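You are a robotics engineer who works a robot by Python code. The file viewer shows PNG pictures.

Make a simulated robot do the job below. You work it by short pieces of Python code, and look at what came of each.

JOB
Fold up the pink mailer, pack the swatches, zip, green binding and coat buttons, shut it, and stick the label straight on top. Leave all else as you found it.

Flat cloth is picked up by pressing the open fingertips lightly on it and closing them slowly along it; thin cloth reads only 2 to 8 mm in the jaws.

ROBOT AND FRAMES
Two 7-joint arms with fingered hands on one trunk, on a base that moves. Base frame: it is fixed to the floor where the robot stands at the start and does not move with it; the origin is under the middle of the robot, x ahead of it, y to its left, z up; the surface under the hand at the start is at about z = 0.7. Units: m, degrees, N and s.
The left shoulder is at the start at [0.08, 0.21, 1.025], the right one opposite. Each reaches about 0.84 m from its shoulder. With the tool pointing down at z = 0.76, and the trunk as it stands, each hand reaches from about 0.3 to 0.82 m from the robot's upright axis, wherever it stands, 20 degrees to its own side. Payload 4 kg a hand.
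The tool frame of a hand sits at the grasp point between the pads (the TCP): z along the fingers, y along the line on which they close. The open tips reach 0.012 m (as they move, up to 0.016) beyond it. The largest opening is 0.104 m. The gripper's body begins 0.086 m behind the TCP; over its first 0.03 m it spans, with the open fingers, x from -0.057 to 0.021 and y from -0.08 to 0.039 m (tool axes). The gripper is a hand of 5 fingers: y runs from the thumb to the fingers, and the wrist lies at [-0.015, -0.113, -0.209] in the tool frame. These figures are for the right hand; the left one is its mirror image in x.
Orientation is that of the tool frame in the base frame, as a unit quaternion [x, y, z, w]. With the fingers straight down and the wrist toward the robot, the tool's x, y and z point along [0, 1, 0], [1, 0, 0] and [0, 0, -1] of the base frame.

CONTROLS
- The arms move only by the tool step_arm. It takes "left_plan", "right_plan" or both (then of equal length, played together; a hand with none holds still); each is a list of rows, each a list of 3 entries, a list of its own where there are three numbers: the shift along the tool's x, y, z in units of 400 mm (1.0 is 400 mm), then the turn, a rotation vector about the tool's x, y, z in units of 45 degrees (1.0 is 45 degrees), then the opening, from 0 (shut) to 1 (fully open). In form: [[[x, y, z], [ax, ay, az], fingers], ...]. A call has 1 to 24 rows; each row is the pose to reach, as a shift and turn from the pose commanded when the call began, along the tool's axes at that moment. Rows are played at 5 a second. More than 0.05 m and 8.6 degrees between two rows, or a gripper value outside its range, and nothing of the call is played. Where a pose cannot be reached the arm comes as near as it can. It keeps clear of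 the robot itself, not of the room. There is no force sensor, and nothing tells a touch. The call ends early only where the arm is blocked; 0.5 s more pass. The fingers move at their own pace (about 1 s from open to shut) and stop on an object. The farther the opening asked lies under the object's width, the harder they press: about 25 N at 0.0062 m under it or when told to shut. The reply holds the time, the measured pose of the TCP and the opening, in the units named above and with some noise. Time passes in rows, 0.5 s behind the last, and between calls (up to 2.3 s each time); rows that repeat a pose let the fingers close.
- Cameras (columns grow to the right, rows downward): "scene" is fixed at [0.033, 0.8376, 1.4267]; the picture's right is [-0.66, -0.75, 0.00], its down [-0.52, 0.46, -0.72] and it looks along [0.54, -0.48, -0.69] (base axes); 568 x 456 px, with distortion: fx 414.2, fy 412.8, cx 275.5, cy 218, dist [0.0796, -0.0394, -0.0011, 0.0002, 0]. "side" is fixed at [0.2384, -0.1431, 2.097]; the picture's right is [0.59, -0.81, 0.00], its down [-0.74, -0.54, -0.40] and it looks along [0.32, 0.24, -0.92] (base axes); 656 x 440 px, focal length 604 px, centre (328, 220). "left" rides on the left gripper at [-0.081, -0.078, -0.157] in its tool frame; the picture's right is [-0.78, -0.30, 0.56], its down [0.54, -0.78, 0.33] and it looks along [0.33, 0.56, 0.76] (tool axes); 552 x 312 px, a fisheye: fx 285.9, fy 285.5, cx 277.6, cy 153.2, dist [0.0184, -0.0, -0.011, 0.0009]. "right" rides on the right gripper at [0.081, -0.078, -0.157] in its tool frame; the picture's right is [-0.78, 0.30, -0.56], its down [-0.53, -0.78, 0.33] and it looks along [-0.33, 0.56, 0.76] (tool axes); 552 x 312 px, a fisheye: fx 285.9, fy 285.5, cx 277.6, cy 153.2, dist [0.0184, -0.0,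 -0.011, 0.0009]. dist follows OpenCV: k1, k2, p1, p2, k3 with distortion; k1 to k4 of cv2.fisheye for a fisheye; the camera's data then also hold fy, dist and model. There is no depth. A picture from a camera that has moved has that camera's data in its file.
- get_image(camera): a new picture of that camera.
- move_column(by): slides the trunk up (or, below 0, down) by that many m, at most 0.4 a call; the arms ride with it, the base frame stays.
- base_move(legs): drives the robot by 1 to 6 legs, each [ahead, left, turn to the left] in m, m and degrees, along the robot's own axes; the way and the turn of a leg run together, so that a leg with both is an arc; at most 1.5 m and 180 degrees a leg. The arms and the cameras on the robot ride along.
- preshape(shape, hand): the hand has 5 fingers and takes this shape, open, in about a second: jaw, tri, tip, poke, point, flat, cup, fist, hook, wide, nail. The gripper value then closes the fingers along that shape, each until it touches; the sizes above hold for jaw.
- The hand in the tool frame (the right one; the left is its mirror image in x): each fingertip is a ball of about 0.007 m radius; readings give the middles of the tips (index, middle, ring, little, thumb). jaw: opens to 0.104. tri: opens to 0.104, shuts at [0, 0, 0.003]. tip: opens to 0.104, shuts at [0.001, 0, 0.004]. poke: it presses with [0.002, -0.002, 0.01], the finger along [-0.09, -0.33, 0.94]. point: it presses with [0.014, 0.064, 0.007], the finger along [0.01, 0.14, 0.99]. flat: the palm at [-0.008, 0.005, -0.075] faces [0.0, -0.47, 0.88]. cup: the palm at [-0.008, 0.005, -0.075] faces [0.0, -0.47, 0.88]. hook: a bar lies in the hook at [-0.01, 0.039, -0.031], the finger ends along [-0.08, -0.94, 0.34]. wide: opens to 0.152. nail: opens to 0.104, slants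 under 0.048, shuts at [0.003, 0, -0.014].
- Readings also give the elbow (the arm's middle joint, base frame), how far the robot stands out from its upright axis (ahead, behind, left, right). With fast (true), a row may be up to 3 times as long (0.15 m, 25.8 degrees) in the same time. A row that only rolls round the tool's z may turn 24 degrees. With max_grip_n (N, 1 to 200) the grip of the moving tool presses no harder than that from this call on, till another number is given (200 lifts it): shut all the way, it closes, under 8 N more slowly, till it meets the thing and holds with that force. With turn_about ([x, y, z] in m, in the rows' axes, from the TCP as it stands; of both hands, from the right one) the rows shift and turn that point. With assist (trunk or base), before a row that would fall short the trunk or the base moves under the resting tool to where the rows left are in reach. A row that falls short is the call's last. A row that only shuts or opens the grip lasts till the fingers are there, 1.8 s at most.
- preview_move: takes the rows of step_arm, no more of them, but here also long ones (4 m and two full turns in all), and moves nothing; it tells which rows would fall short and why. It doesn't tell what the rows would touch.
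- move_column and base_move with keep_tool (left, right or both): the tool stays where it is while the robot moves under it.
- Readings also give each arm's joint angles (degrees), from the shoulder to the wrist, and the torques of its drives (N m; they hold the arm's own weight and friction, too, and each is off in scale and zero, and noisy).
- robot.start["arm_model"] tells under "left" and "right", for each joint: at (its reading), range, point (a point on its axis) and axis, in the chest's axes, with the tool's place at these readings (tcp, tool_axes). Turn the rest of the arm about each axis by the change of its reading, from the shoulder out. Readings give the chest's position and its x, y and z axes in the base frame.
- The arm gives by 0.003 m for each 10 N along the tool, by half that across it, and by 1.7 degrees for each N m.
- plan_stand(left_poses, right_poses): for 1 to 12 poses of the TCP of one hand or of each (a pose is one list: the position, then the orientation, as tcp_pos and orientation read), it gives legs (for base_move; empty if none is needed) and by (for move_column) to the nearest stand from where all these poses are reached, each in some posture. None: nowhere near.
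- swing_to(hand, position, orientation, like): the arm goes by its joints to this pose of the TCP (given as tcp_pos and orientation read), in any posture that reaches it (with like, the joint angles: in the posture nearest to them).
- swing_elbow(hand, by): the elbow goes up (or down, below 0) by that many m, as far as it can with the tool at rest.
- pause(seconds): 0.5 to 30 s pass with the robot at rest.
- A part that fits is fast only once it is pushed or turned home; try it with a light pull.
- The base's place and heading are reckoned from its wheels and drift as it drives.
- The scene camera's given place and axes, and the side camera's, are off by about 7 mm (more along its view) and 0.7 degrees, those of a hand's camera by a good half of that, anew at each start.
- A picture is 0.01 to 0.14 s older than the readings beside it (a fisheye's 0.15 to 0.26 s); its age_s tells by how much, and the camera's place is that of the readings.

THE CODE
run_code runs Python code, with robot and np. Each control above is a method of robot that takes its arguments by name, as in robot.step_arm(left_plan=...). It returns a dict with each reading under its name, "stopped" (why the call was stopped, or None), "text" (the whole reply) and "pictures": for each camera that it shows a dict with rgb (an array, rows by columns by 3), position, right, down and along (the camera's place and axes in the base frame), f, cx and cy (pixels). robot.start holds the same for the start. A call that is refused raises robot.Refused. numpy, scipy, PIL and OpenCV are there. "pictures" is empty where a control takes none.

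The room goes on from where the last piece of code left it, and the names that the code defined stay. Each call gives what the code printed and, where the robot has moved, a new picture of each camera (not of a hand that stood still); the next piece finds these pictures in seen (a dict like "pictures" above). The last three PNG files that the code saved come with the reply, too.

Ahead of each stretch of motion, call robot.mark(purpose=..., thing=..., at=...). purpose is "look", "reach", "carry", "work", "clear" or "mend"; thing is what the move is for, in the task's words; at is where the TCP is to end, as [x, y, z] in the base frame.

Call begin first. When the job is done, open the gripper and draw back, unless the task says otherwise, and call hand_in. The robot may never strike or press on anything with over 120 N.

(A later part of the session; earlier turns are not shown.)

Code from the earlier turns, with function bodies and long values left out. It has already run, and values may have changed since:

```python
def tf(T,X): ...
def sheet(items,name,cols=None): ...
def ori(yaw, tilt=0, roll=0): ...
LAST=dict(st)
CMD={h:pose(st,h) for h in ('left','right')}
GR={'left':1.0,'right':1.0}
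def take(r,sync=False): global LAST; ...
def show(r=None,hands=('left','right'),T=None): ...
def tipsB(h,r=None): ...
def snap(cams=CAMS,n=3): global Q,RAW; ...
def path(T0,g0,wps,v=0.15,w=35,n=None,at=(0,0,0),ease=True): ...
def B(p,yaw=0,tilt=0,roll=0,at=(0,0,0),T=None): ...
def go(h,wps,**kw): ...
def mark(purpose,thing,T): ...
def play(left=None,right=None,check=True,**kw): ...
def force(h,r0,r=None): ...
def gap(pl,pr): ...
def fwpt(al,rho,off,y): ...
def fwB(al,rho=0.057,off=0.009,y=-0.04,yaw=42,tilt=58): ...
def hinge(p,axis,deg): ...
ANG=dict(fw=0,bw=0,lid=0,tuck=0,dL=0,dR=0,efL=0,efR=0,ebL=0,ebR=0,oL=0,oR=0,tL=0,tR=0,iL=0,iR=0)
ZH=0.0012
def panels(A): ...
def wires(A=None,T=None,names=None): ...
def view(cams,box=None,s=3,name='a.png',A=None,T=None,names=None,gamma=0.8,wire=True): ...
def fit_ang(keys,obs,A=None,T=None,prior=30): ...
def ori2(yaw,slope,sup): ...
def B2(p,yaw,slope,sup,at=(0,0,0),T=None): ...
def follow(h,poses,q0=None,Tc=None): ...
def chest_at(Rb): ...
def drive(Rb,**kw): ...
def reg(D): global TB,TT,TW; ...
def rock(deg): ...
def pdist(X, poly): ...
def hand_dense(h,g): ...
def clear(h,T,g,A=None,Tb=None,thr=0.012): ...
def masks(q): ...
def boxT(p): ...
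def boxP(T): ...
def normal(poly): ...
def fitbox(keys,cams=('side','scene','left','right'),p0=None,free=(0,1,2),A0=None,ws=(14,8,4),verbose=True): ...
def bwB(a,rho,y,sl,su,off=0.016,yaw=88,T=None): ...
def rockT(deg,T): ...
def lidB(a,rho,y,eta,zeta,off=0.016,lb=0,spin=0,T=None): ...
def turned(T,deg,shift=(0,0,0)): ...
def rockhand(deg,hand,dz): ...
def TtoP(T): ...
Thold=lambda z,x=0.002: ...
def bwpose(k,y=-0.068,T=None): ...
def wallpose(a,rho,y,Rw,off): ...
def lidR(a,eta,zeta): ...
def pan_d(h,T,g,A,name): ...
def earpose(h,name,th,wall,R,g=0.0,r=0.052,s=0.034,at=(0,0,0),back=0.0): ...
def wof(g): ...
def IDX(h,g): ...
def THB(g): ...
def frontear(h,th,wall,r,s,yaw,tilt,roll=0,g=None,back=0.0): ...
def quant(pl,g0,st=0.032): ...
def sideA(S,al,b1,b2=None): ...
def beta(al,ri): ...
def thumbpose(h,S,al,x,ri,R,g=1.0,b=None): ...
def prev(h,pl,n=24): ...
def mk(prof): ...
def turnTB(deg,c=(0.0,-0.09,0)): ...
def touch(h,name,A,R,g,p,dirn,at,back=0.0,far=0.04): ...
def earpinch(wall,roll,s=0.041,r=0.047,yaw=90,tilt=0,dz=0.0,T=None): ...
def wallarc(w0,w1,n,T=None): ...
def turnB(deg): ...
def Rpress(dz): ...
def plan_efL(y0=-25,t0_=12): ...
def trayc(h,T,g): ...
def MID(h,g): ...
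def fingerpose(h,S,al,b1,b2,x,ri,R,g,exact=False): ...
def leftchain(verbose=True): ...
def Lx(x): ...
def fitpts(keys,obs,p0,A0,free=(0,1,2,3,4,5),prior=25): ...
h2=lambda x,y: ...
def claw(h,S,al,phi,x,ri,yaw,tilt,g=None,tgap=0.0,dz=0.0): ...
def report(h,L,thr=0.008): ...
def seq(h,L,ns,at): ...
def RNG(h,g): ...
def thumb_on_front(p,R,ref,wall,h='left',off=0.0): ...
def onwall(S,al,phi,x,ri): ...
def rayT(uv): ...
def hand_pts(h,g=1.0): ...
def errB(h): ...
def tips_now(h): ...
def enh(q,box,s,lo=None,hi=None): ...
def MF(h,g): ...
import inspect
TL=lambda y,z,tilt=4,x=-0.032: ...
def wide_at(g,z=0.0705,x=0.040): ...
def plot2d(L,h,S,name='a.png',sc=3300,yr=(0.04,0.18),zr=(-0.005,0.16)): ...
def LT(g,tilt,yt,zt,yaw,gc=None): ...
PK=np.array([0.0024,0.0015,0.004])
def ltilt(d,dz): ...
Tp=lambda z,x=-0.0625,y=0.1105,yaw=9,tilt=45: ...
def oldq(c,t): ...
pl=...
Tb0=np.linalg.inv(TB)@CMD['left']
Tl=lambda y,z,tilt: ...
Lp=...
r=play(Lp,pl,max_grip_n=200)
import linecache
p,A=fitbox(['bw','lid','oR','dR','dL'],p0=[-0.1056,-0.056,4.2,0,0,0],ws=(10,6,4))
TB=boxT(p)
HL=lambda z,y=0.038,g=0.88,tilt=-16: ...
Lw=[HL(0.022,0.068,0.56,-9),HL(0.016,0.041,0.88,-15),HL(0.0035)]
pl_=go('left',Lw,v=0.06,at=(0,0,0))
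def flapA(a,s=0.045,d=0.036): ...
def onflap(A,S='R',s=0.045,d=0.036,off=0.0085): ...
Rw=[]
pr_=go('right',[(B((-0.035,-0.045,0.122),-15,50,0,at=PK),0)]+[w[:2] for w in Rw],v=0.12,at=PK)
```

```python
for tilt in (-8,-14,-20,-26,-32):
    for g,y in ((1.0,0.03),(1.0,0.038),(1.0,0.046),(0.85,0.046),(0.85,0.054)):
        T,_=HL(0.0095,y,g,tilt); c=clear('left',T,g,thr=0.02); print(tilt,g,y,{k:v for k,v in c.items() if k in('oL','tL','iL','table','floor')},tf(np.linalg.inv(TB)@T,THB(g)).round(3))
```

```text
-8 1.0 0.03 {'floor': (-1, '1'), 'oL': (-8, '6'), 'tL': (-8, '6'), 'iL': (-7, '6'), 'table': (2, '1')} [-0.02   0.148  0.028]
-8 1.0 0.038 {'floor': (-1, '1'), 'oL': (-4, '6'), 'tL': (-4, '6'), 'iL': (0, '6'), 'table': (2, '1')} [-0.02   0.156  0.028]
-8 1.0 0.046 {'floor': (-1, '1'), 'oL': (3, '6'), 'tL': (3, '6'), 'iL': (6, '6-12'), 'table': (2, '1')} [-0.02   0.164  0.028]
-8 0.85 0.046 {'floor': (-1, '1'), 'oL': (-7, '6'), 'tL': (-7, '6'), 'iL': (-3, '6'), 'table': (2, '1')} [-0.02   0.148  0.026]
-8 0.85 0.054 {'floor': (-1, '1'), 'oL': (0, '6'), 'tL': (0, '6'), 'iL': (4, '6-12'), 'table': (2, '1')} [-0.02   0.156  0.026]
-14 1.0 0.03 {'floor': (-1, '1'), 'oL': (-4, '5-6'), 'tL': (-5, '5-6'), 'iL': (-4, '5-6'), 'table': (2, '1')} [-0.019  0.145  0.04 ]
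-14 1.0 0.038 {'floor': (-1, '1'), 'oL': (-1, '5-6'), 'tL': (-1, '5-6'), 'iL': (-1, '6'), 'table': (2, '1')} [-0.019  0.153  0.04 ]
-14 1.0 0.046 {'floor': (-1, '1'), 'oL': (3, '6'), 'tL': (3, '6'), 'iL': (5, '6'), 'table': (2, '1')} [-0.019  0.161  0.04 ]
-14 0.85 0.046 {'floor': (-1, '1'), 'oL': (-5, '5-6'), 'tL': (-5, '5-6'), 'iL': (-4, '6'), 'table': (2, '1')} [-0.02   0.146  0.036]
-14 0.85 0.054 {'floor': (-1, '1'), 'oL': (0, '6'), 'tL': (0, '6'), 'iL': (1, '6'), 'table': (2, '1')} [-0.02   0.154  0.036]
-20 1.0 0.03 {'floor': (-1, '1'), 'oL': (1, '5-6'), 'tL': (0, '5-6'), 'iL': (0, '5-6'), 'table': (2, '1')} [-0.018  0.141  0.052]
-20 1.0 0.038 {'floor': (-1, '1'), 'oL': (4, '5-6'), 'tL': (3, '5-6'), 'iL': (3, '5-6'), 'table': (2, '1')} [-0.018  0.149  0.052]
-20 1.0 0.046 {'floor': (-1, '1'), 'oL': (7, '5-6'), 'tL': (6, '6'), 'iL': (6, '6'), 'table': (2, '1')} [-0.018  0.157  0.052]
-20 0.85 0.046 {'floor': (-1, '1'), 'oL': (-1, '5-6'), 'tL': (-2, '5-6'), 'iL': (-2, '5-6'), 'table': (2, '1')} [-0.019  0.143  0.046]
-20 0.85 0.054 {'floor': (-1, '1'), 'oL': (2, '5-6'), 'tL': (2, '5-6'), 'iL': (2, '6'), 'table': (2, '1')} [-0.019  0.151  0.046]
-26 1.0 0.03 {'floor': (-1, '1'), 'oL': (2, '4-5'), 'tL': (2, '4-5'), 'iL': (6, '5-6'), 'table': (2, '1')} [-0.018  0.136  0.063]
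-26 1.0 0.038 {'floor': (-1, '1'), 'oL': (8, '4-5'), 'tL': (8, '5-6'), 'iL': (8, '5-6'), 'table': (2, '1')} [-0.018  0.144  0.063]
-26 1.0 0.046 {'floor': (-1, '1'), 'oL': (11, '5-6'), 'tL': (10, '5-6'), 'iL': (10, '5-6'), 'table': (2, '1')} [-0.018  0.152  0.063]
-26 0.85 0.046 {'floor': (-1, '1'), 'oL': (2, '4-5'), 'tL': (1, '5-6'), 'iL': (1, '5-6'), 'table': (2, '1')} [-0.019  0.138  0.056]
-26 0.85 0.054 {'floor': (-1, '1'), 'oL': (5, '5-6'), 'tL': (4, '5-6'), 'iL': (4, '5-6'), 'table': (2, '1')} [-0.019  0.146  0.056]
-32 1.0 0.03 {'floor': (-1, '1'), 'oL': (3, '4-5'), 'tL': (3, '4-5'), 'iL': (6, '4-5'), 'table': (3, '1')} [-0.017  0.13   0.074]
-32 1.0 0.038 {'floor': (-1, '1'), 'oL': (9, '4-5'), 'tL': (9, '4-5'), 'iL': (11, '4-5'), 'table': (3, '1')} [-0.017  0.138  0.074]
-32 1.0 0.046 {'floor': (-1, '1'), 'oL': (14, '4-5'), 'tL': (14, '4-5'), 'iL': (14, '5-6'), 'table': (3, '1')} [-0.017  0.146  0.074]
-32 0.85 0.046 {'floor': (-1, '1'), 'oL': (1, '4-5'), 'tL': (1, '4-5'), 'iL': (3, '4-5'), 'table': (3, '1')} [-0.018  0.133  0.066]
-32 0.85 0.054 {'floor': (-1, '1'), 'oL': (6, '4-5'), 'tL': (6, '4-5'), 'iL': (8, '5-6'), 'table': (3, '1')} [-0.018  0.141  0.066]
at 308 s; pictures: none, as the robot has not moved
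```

```python
Lw=[HL(0.022,0.069,0.62,-9),HL(0.017,0.048,1.0,-16),HL(0.003,0.047,1.0,-17)]
pl_=go('left',Lw,v=0.06,n=8); print(len(pl_),prev('left',pl_),[clear('left',T,g,thr=0.003) for T,g in pl_])
HOLD=HL(0.0095,0.047,1.0,-17)
Rw=[]
for a,yaw,off in ((46.5,-14,0.025),(46.5,-14,0.0085),(25,-12,0.0085),(0,-8,0.0085),(-29,-4,0.0085)):
    A_=flapA(a); q_=onflap(A_,off=off); Rw.append((B(q_,yaw,52,0,at=PK),0.0,A_)); print(a,round(A_['lid']),q_.round(3),clear('right',Rw[-1][0],0.1,A_,thr=0.015))
pr_=go('right',[(B((-0.04,-0.05,0.122),-3,45,0,at=PK),0)]+[w[:2] for w in Rw],v=0.12,at=PK); print(len(pr_),prev('right',pr_),gap(pl_,[(T,0.1) for T,g in pr_]))
A_keep=dict(ANG); ANG.update(dR=3)
h='right'
W=[thumbpose(h,'R',al,-0.010,ri,ori(yaw,tilt),g,b)[:2] +(g,) for al,b,ri,yaw,tilt,g in [(45,0,0.048,62,38,0.5),(60,4,0.048,68,28,0.5),(76,6,0.048,72,19,0.5),(90,8,0.048,75,13,0.5),(90,18,0.048,75,12,0.5),(90,31,0.045,76,11,0.5),(89,44,0.040,76,10,0.5)]]
W=[(T,g,A_) for T,A_,g in W]
A90=sideA('R',89,45)
K=[(B((-0.010,-0.076,0.0875),78,7,at=THB(0.3)),0.3,A90),claw(h,'R',89,92,-0.001,0.062,80,0,0.16),claw(h,'R',88,98,0.0,0.060,84,-10,0.36),claw(h,'R',88,105,-0.005,0.058,88,-9,0.6),
   claw(h,'R',88,118,-0.01,0.057,90,-3,tgap=0.003),claw(h,'R',89,134,-0.01,0.055,90,-2),claw(h,'R',90,150,-0.01,0.054,90,-4),claw(h,'R',90,162,-0.01,0.054,90,-8)]
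for T,g,A_ in W+K:
    Tb=np.linalg.inv(TB)@T; print('g %.2f'%g,tf(Tb,THB(g)).round(3),tf(Tb,MID(h,g)).round(3),clear(h,T,g,A_,thr=0.008),gap([HOLD],[(T,g)])[0])
follow('right',[Rw[-1][0]]+[x[0] for x in W+K])
ANG.update(A_keep)
```

```text
8 every row is in reach [{}, {}, {}, {}, {}, {}, {'floor': (1, '1')}, {'floor': (-8, '1'), 'oL': (0, '6'), 'tL': (-1, '6'), 'iL': (0, '6'), 'table': (-4, '1')}]
46.5 1 [ 0.044 -0.111  0.121] {'dR': (-1, '2')}
46.5 1 [ 0.055 -0.123  0.12 ] {'dR': (-8, '1-8')}
25 -12 [ 0.075 -0.133  0.122] {'dR': (-7, '1')}
0 -20 [ 0.095 -0.14   0.115] {'dR': (-1, '0')}
-29 -25 [ 0.114 -0.14   0.105] {'dR': (-2, '0')}
16 every row is in reach (np.float64(0.039), 0, 10, 0)
g 0.50 [-0.01  -0.24   0.055] [ 0.018 -0.194  0.095] {'iR': (-5, '2')} 0.21
g 0.50 [-0.01  -0.219  0.095] [ 0.015 -0.164  0.125] {'iR': (-6, '2')} 0.191
g 0.50 [-0.01  -0.186  0.123] [ 0.013 -0.126  0.144] {'iR': (-7, '2')} 0.165
g 0.50 [-0.01  -0.15   0.139] [ 0.01  -0.087  0.153] {'iR': (0, '1')} 0.133
g 0.50 [-0.01  -0.093  0.123] [ 0.01  -0.03   0.136] {'iR': (0, '4')} 0.075
g 0.50 [-0.01  -0.077  0.108] [ 0.009 -0.013  0.119] {'iR': (0, '4')} 0.055
g 0.50 [-0.01  -0.072  0.089] [ 0.009 -0.009  0.099] {'iR': (0, '4')} 0.047
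g 0.30 [-0.01  -0.076  0.088] [ 0.003 -0.032  0.092] {'iR': (0, '4')} 0.058
g 0.16 [-0.009 -0.08   0.086] [-0.001 -0.049  0.084] {'iR': (-1, '1')} 0.064
g 0.36 [-0.008 -0.103  0.09 ] [ 0.    -0.052  0.079] {'tR': (7, '4'), 'iR': (-1, '1')} 0.062
g 0.60 [-0.011 -0.13   0.085] [-0.005 -0.054  0.072] {'iR': (-1, '1')} 0.07
g 0.57 [-0.013 -0.131  0.064] [-0.01  -0.057  0.058] {'efR': (-2, '4'), 'oR': (3, '4'), 'tR': (3, '4-5'), 'iR': (0, '1')} 0.068
g 0.45 [-0.013 -0.126  0.047] [-0.01  -0.064  0.043] {'efR': (-6, '4'), 'oR': (0, '4'), 'tR': (2, '4-5'), 'iR': (0, '1')} 0.065
g 0.35 [-0.013 -0.125  0.036] [-0.01  -0.074  0.031] {'efR': (-7, '4'), 'oR': (-1, '5-6'), 'tR': (-1, '5-6'), 'iR': (0, '1')} 0.065
g 0.27 [-0.013 -0.125  0.031] [-0.01  -0.083  0.024] {'efR': (-7, '4'), 'oR': (-4, '5-6'), 'tR': (-4, '5-6'), 'iR': (0, '1')} 0.067
[  9.  13. -12.  87.  12. -11.  -9.] 0.0001 elbow [ 0.13 -0.22 -0.3 ]
[ 51.  50. -47.  47. 109. -88. -92.] 0.0000 elbow [ 0.21 -0.39 -0.2 ]
[ 49.  56. -51.  56. 105. -89. -82.] 0.0000 elbow [ 0.22 -0.41 -0.18]
[ 46.  60. -55.  64. 101. -88. -72.] 0.0000 elbow [ 0.24 -0.41 -0.16]
[ 43.  64. -57.  69.  98. -87. -65.] 0.0001 elbow [ 0.26 -0.4  -0.14]
[ 39.  61. -60.  74.  94. -81. -59.] 0.0001 elbow [ 0.27 -0.39 -0.15]
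[ 37.  60. -62.  74.  93. -79. -59.] 0.0000 elbow [ 0.27 -0.38 -0.16]
[ 37.  58. -63.  74.  91. -78. -60.] 0.0000 elbow [ 0.27 -0.37 -0.17]
[ 37.  60. -64.  72.  91. -80. -61.] 0.0000 elbow [ 0.27 -0.38 -0.16]
[ 35.  63. -66.  71.  88. -83. -60.] 0.0000 elbow [ 0.28 -0.38 -0.14]
[ 31.  68. -70.  69.  85. -86. -60.] 0.0000 elbow [ 0.3  -0.37 -0.12]
[ 33.  67. -69.  68.  87. -88. -66.] 0.0000 elbow [ 0.3  -0.38 -0.12]
[ 35.  64. -68.  65.  90. -87. -74.] 0.0000 elbow [ 0.29 -0.38 -0.14]
[ 35.  62. -69.  64.  90. -86. -76.] 0.0000 elbow [ 0.28 -0.38 -0.15]
[ 35.  62. -70.  63.  88. -85. -76.] 0.0000 elbow [ 0.28 -0.38 -0.15]
[ 34.  63. -72.  64.  85. -85. -74.] 0.0000 elbow [ 0.29 -0.38 -0.14]
at 308 s; pictures: scene, side
```

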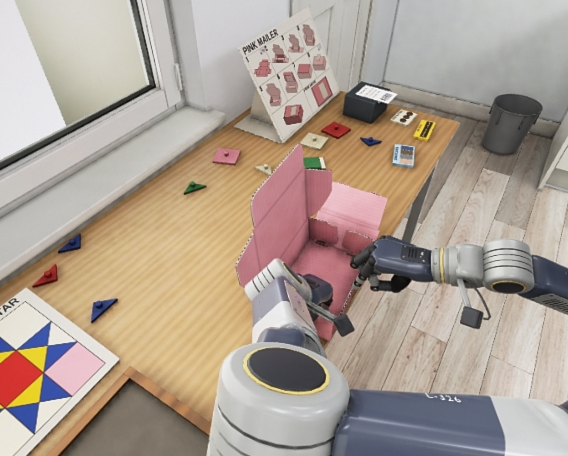

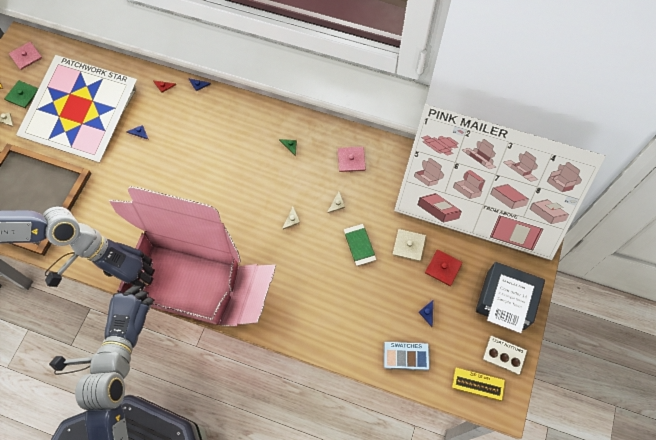

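```python
am=robot.start['arm_model']['right']; print([j['range'] for j in am['joints']] if 'joints' in am else am)
r0=LAST
mark('work','right dust flap of the pink mailer, pushed back out of the side wall\'s way',Rw[-1][0])
pr_=go('right',[(B((-0.04,-0.05,0.122),-5,45,0,at=PK),0)]+[w[:2] for w in Rw],v=0.11,at=PK); print(len(pr_))
r=play(pl_,pr_); show(); print(tipsB('left').round(4),force('left',r0),tipsB('right')[0].round(4))
snap(); p,A=fitbox(['bw','lid','dR'],A0=flapA(-29),ws=(12,8,4))
view(['side','scene'],box=[(90,150,290,350),(200,130,420,350)],s=4,A=A,T=boxT(p),name='b.png')
```

```text
{'at': [-61.62, 53.91, 18.5, 102.41, -46.26, -115.31, 11.53], 'range': [[-107.0, 107.0], [-66.0, 124.0], [-147.0, 147.0], [2.0, 147.0], [-164.0, 164.0], [-115.0, 115.0], [-172.0, 172.0]], 'point': [[0.0779, -0.2121, 0.0699], [0.078, -0.2119, -0.0001], [0.1127, -0.1478, -0.053], [0.1827, -0.0051, -0.1916], [0.2158, -0.0033, -0.0993], [0.3072, 0.0331, 0.0794], [0.3495, 0.0332, 0.0236]], 'axis': [[0.0019, 0.0019, -1.0], [0.8798, -0.4753, 0.0008], [0.3852, 0.7121, -0.587], [0.746, -0.6147, -0.2561], [0.4478, 0.1784, 0.8762], [0.1596, -0.9801, 0.1179], [0.6039, 0.0024, -0.797]], 'slides': [False, False, False, False, False, False, False], 'tcp': [0.4212, 0.0487, -0.1295], 'tool_axes': [[-0.0002, 1.0, 0.0029], [1.0, 0.0002, 0.0027], [0.0027, 0.0029, -1.0]]}
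17
t 312.2 stopped None ["left joints allow a turn about the tool's z of: [80.0, -20.0]", "right joints allow a turn about the tool's z of: [0.0, -120.0]"]
  left tcp [-0.0209  0.1008  0.0308] err mm [ 0.7 -1.7  7. ] deg 1.3 w 0.1018 q [  14  100 -130   74  -44   42  131] tau [-1.3  9.7  1.5 -0.2 -0.4 -0.4  0.1]
  right tcp [ 0.1097 -0.1422  0.1047] err mm [-0.3 -0.1 -1.4] deg 0.2 w 0.0 q [ 28  15 -36  87  -9 -10  17] tau [-0.8  7.6  0.6  6.1  0.   1.4  0.1]
[[-0.0303  0.0449  0.0127]
 [-0.0127  0.0454  0.0104]
 [ 0.0029  0.0434  0.0124]
 [ 0.0204  0.0396  0.0307]
 [-0.018   0.1583  0.0456]] [  1.7  -0.3 -12.1] [ 0.1118 -0.1403  0.103 ]
pose [-0.1034 -0.0598  4.9548  0.      0.      0.    ] {'bw': (84.4, 0), 'lid': (-3.6, 27), 'dR': (-46.5, 34)} n {'side': 172, 'scene': 119, 'left': 35, 'right': 3} med 0.54
at 312 s; pictures: scene, right, left, side, b.png
```

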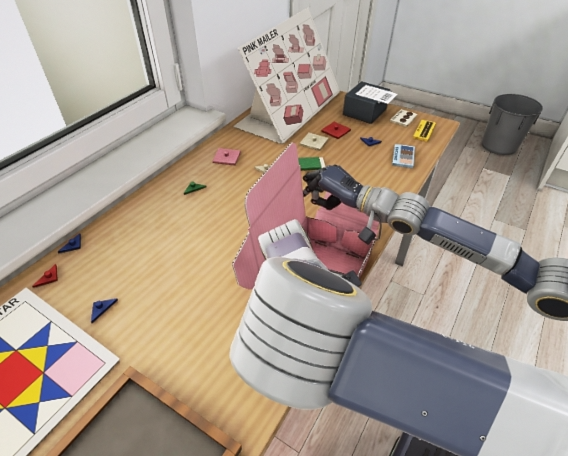

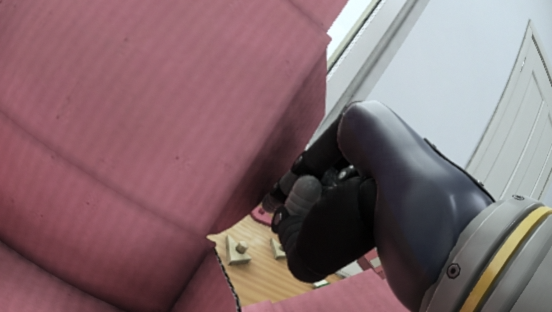

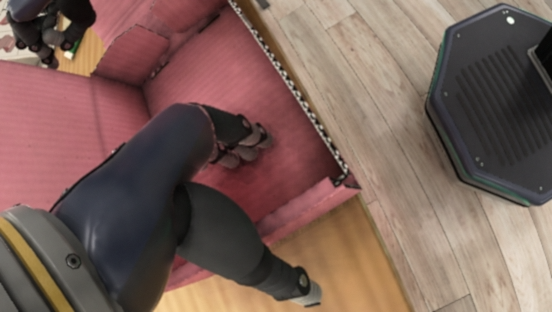

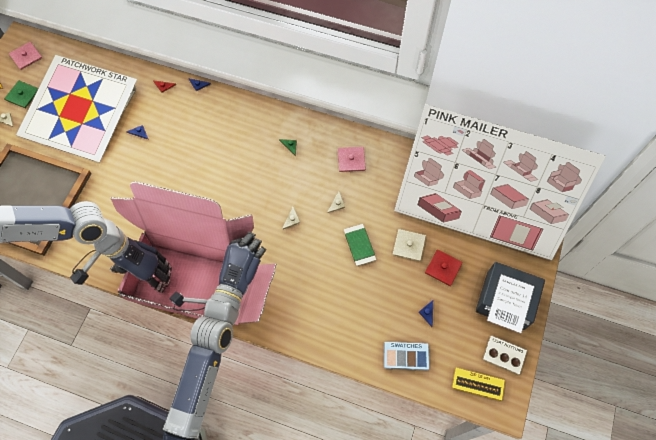

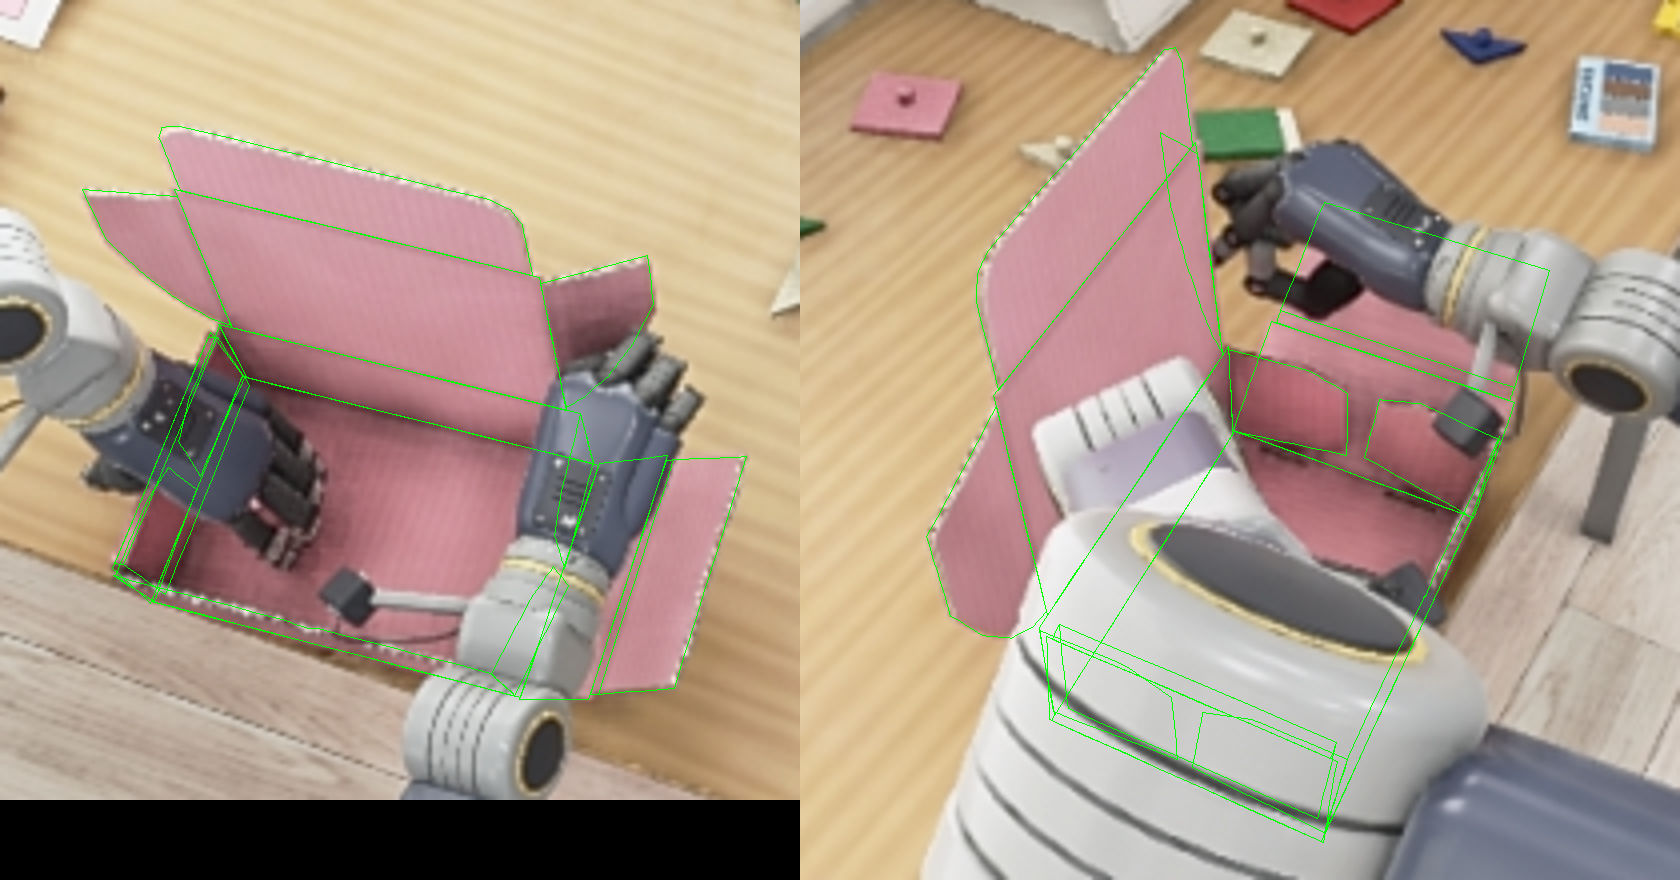

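```python
TB=boxT(p); ANG.update(dR=-8,lid=0,bw=83.5)
h='right'
def thumbon(al,b,ri,yaw,tilt,g,x=-0.012,off=0.0095,roll=0):
    A_=sideA('R',al,b); M=panels(A_)['iR'][0]; return B(tf(M,[x,-(0.194+ri),ZH])-M[:3,2]*off,yaw,tilt,roll,at=THB(g)),g,A_
W=[thumbon(45,0,0.088,58,34,0.62,off=0.02),thumbon(45,0,0.048,62,36,0.5,off=0.0135),thumbon(60,3,0.048,68,28,0.5),thumbon(76,6,0.048,72,19,0.5),thumbon(90,9,0.048,75,13,0.5),thumbon(90,19,0.048,75,12,0.5),thumbon(90,31,0.045,76,11,0.5),thumbon(89,44,0.040,76,10,0.5)]
for T,g,A_ in W:
    Tb=np.linalg.inv(TB)@T; print('g %.2f'%g,tf(Tb,THB(g)).round(3),tf(Tb,MID(h,g)).round(3),Tb[:3,3].round(3),clear(h,T,g,A_,thr=0.010))
Ta=B((0.062,-0.16,0.135),6,47,0,at=PK); Tc=B((0.005,-0.215,0.165),42,33)
pl=go('right',[(Ta,0),(Tc,0)],v=0.14,w=38); print(len(pl),prev('right',pl),[clear(h,T,0.1,thr=0.006) for T,g in pl],clear(h,Tc,1.0,thr=0.03))
```

```text
g 0.62 [-0.012 -0.247  0.105] [ 0.026 -0.192  0.148] [ 0.005 -0.22   0.129] {}
g 0.50 [-0.012 -0.215  0.081] [ 0.017 -0.167  0.119] [ 0.    -0.191  0.102] {'iR': (1, '4-5')}
g 0.50 [-0.012 -0.183  0.109] [ 0.013 -0.128  0.139] [-0.001 -0.156  0.127] {'iR': (0, '4')}
g 0.50 [-0.012 -0.145  0.125] [ 0.011 -0.085  0.145] [-0.002 -0.115  0.138] {'iR': (0, '4')}
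g 0.50 [-0.012 -0.109  0.128] [ 0.008 -0.046  0.141] [-0.004 -0.077  0.137] {'iR': (0, '4')}
g 0.50 [-0.012 -0.091  0.123] [ 0.008 -0.028  0.135] [-0.004 -0.06   0.132] {'iR': (0, '4')}
g 0.50 [-0.012 -0.077  0.108] [ 0.007 -0.013  0.119] [-0.004 -0.045  0.116] {'iR': (0, '4')}
g 0.50 [-0.012 -0.072  0.089] [ 0.007 -0.009  0.099] [-0.004 -0.04   0.097] {'iR': (0, '4')}
9 every row is in reach [{'dR': (-8, '0-7')}, {'dR': (4, '0')}, {}, {}, {}, {}, {}, {}, {}] {'iR': (27, '4')}
at 312 s; pictures: scene, side
```

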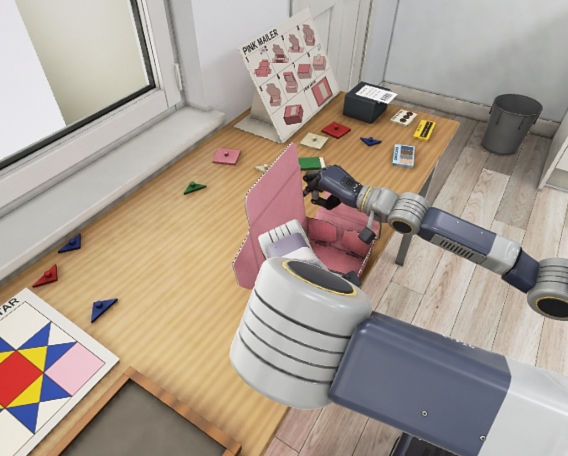

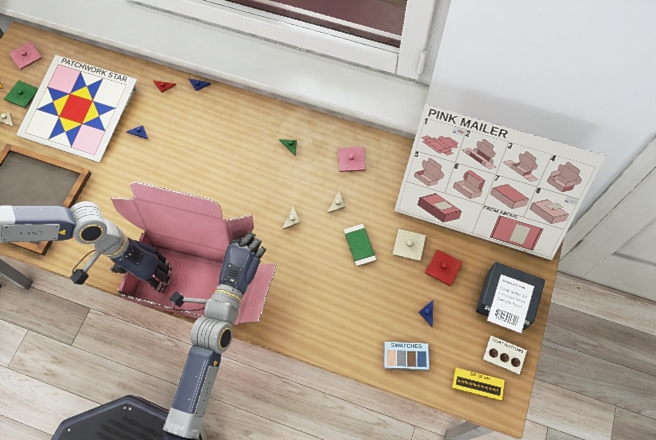

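```python
Tc=B((0.005,-0.222,0.155),46,33)
pl=go('right',[(Ta,0),(Tc,0)],v=0.14,w=38)
mark('reach','right side wall of the pink mailer',W[1][0])
r=play(right=pl); r=take(robot.preshape(shape='jaw',hand='right')); GR['right']=1.0; show()
snap(); p,A=fitbox(['bw','lid','dR','oR','dL'],ws=(12,8,4))
view(['side','scene'],box=[(90,150,290,350),(200,130,420,350)],s=4,A=A,T=boxT(p),name='b.png')
view(['right'],box=[(0,0,552,312)],s=2.5,A=A,T=boxT(p),name='a.png')
```

```text
t 316.0 stopped None []
  left tcp [-0.0228  0.1007  0.0302] err mm [ 0.6 -1.8  6.4] deg 1.2 w 0.1021 q [  15  100 -129   74  -44   43  132] tau [-1.8  9.2  2.2 -0.3 -0.2 -0.8  0. ]
  right tcp [ 0.0047 -0.2216  0.1552] err mm [-0.3  0.4  0.2] deg 0.2 w 0.0975 q [ 69  62 -75  74 122 -60 -71] tau [-0.7 11.6  5.6  2.4  1.   0.3 -0. ]
pose [-0.1018 -0.0588  4.6049  0.      0.      0.    ] {'bw': (84.3, 16), 'lid': (-1.6, 7), 'dR': (-7.0, 73), 'oR': (44.9, 42), 'dL': (0.4, 50)} n {'side': 202, 'scene': 143, 'left': 42, 'right': 178} med 0.47
at 316 s; pictures: scene, right, side, b.png, a.png
```

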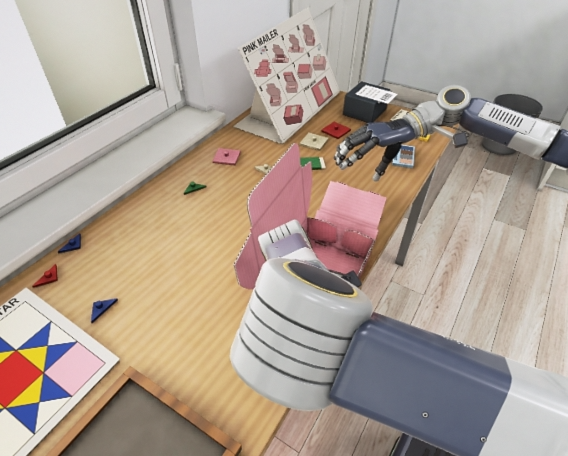

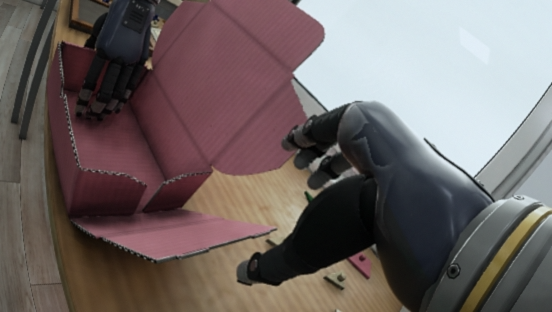

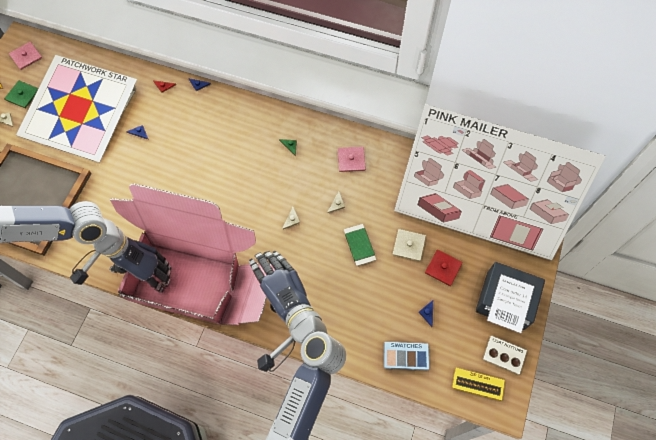

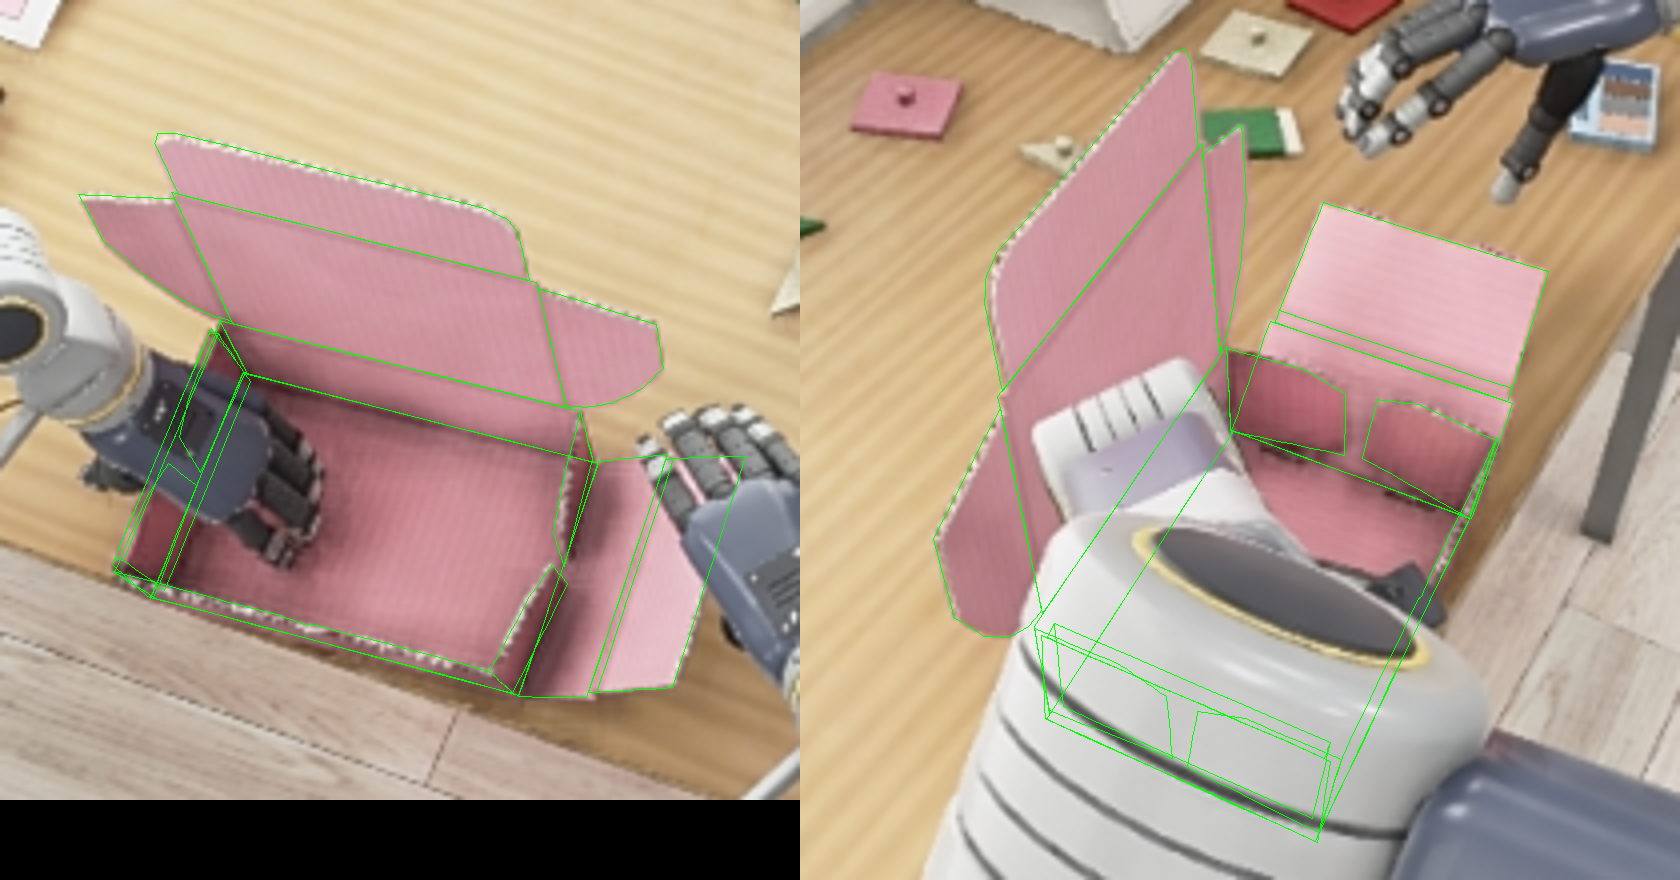

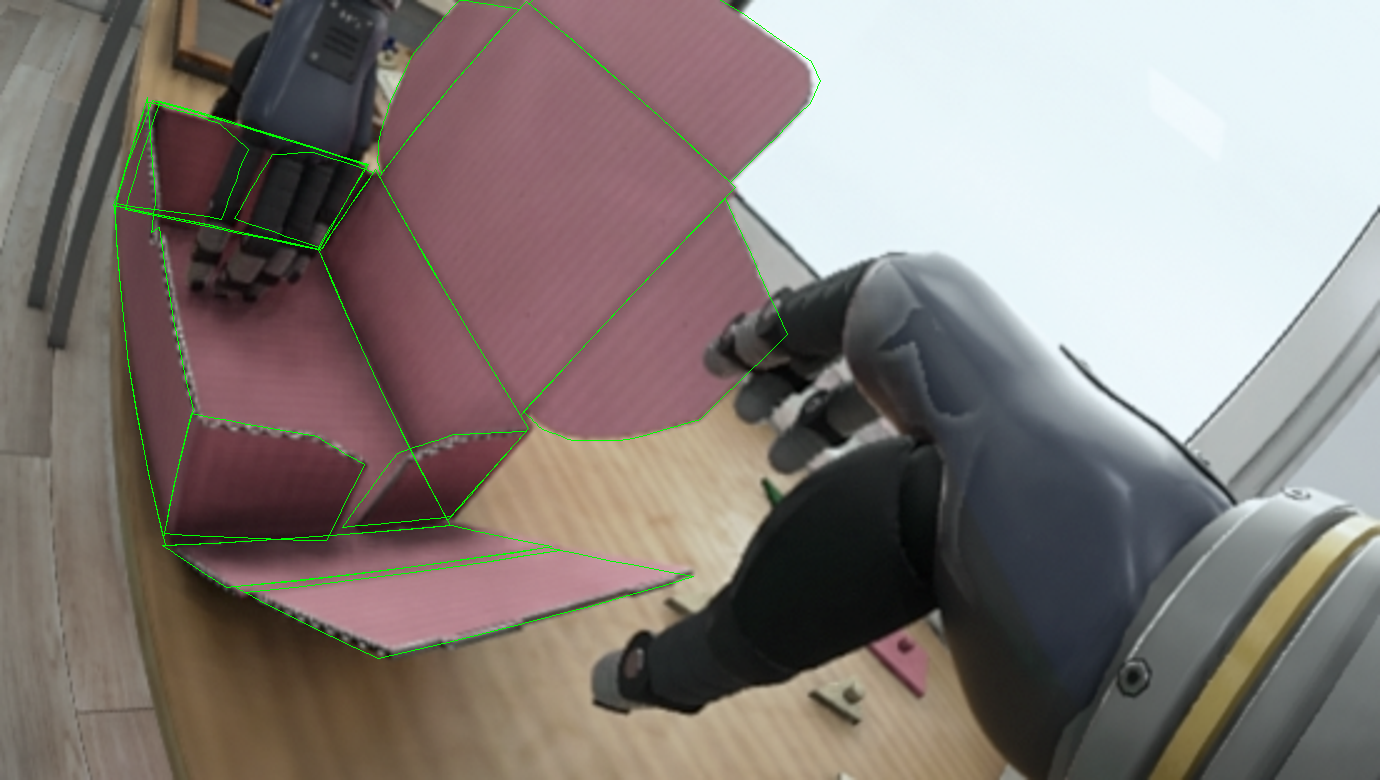

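```python
TB=boxT(p); ANG.update(bw=84,lid=-1.5,dR=-7,dL=0)
W=[thumbon(45,0,0.086,55,34,0.72,off=0.024),thumbon(45,0,0.050,62,35,0.55,off=0.013),thumbon(60,3,0.048,68,28,0.5),thumbon(76,6,0.048,72,19,0.5),thumbon(90,9,0.048,75,13,0.5),thumbon(90,19,0.048,75,12,0.5),thumbon(90,31,0.045,76,11,0.5),thumbon(89,44,0.040,76,10,0.5)]
T0=CMD['right']; pl=[]; g0=1.0
for (T,g,A_),n in zip(W,(3,3,3,3,3,2,2,2)):
    pl+=path(T0,g0,[(T,g)],n=n,ease=False,at=THB(g)); T0,g0=T,g
pl=quant(pl,1.0); print(len(pl),prev('right',pl),[clear(h,T,g,thr=0.001) for T,g in pl[:6]],gap([HOLD],pl))
r1=LAST
mark('work','right side wall of the pink mailer',W[-1][0])
r=play(right=pl); show(); print(tipsB('right')[[0,1,2,4]].round(4),force('right',r1))
snap(); A0=sideA('R',89,44); A0.update(efR=90,ebR=90); p,A=fitbox(['bw','lid'],A0=A0,ws=(8,4))
view(['side','scene'],box=[(90,150,290,350),(200,130,420,350)],s=4,A=A,T=boxT(p),name='b.png')
view(['right'],box=[(0,0,552,312)],s=2.5,A=A,T=boxT(p),name='a.png'); sheet([enh(Q['left'],(40,0,300,140),5)],'c.png')
```

```text
21 every row is in reach [{}, {}, {}, {}, {}, {'iR': (0, '4-5')}] (np.float64(0.046), 20, 11, 0)
t 320.8 stopped None ["right joints allow a turn about the tool's z of: [40.0, -120.0]"]
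  left tcp [-0.0248  0.101   0.0323] err mm [ 0.8 -0.5  8.5] deg 1.3 w 0.1022 q [  15  100 -130   74  -44   42  131] tau [-1.5  8.4  1.9 -0.2 -0.3 -0.6  0. ]
  right tcp [-0.0054 -0.0394  0.0982] err mm [-1.5  0.8  1.5] deg 0.3 w 0.0501 q [ 41  72 -86  74 112 -63 -63] tau [-0.4 11.7  5.   1.7  0.7  0.4  0. ]
[[-0.0031 -0.0061  0.1003]
 [ 0.0131 -0.0098  0.0993]
 [ 0.0294 -0.0135  0.1044]
 [-0.0123 -0.0693  0.0894]] [ 0.9 -0.7 -1.6]
pose [-0.103  -0.0589  4.8236  0.      0.      0.    ] {'bw': (83.2, 0), 'lid': (-0.4, 4)} n {'side': 160, 'scene': 115, 'left': 30, 'right': 71} med 0.57
at 321 s; pictures: scene, right, side, b.png, a.png, c.png
```

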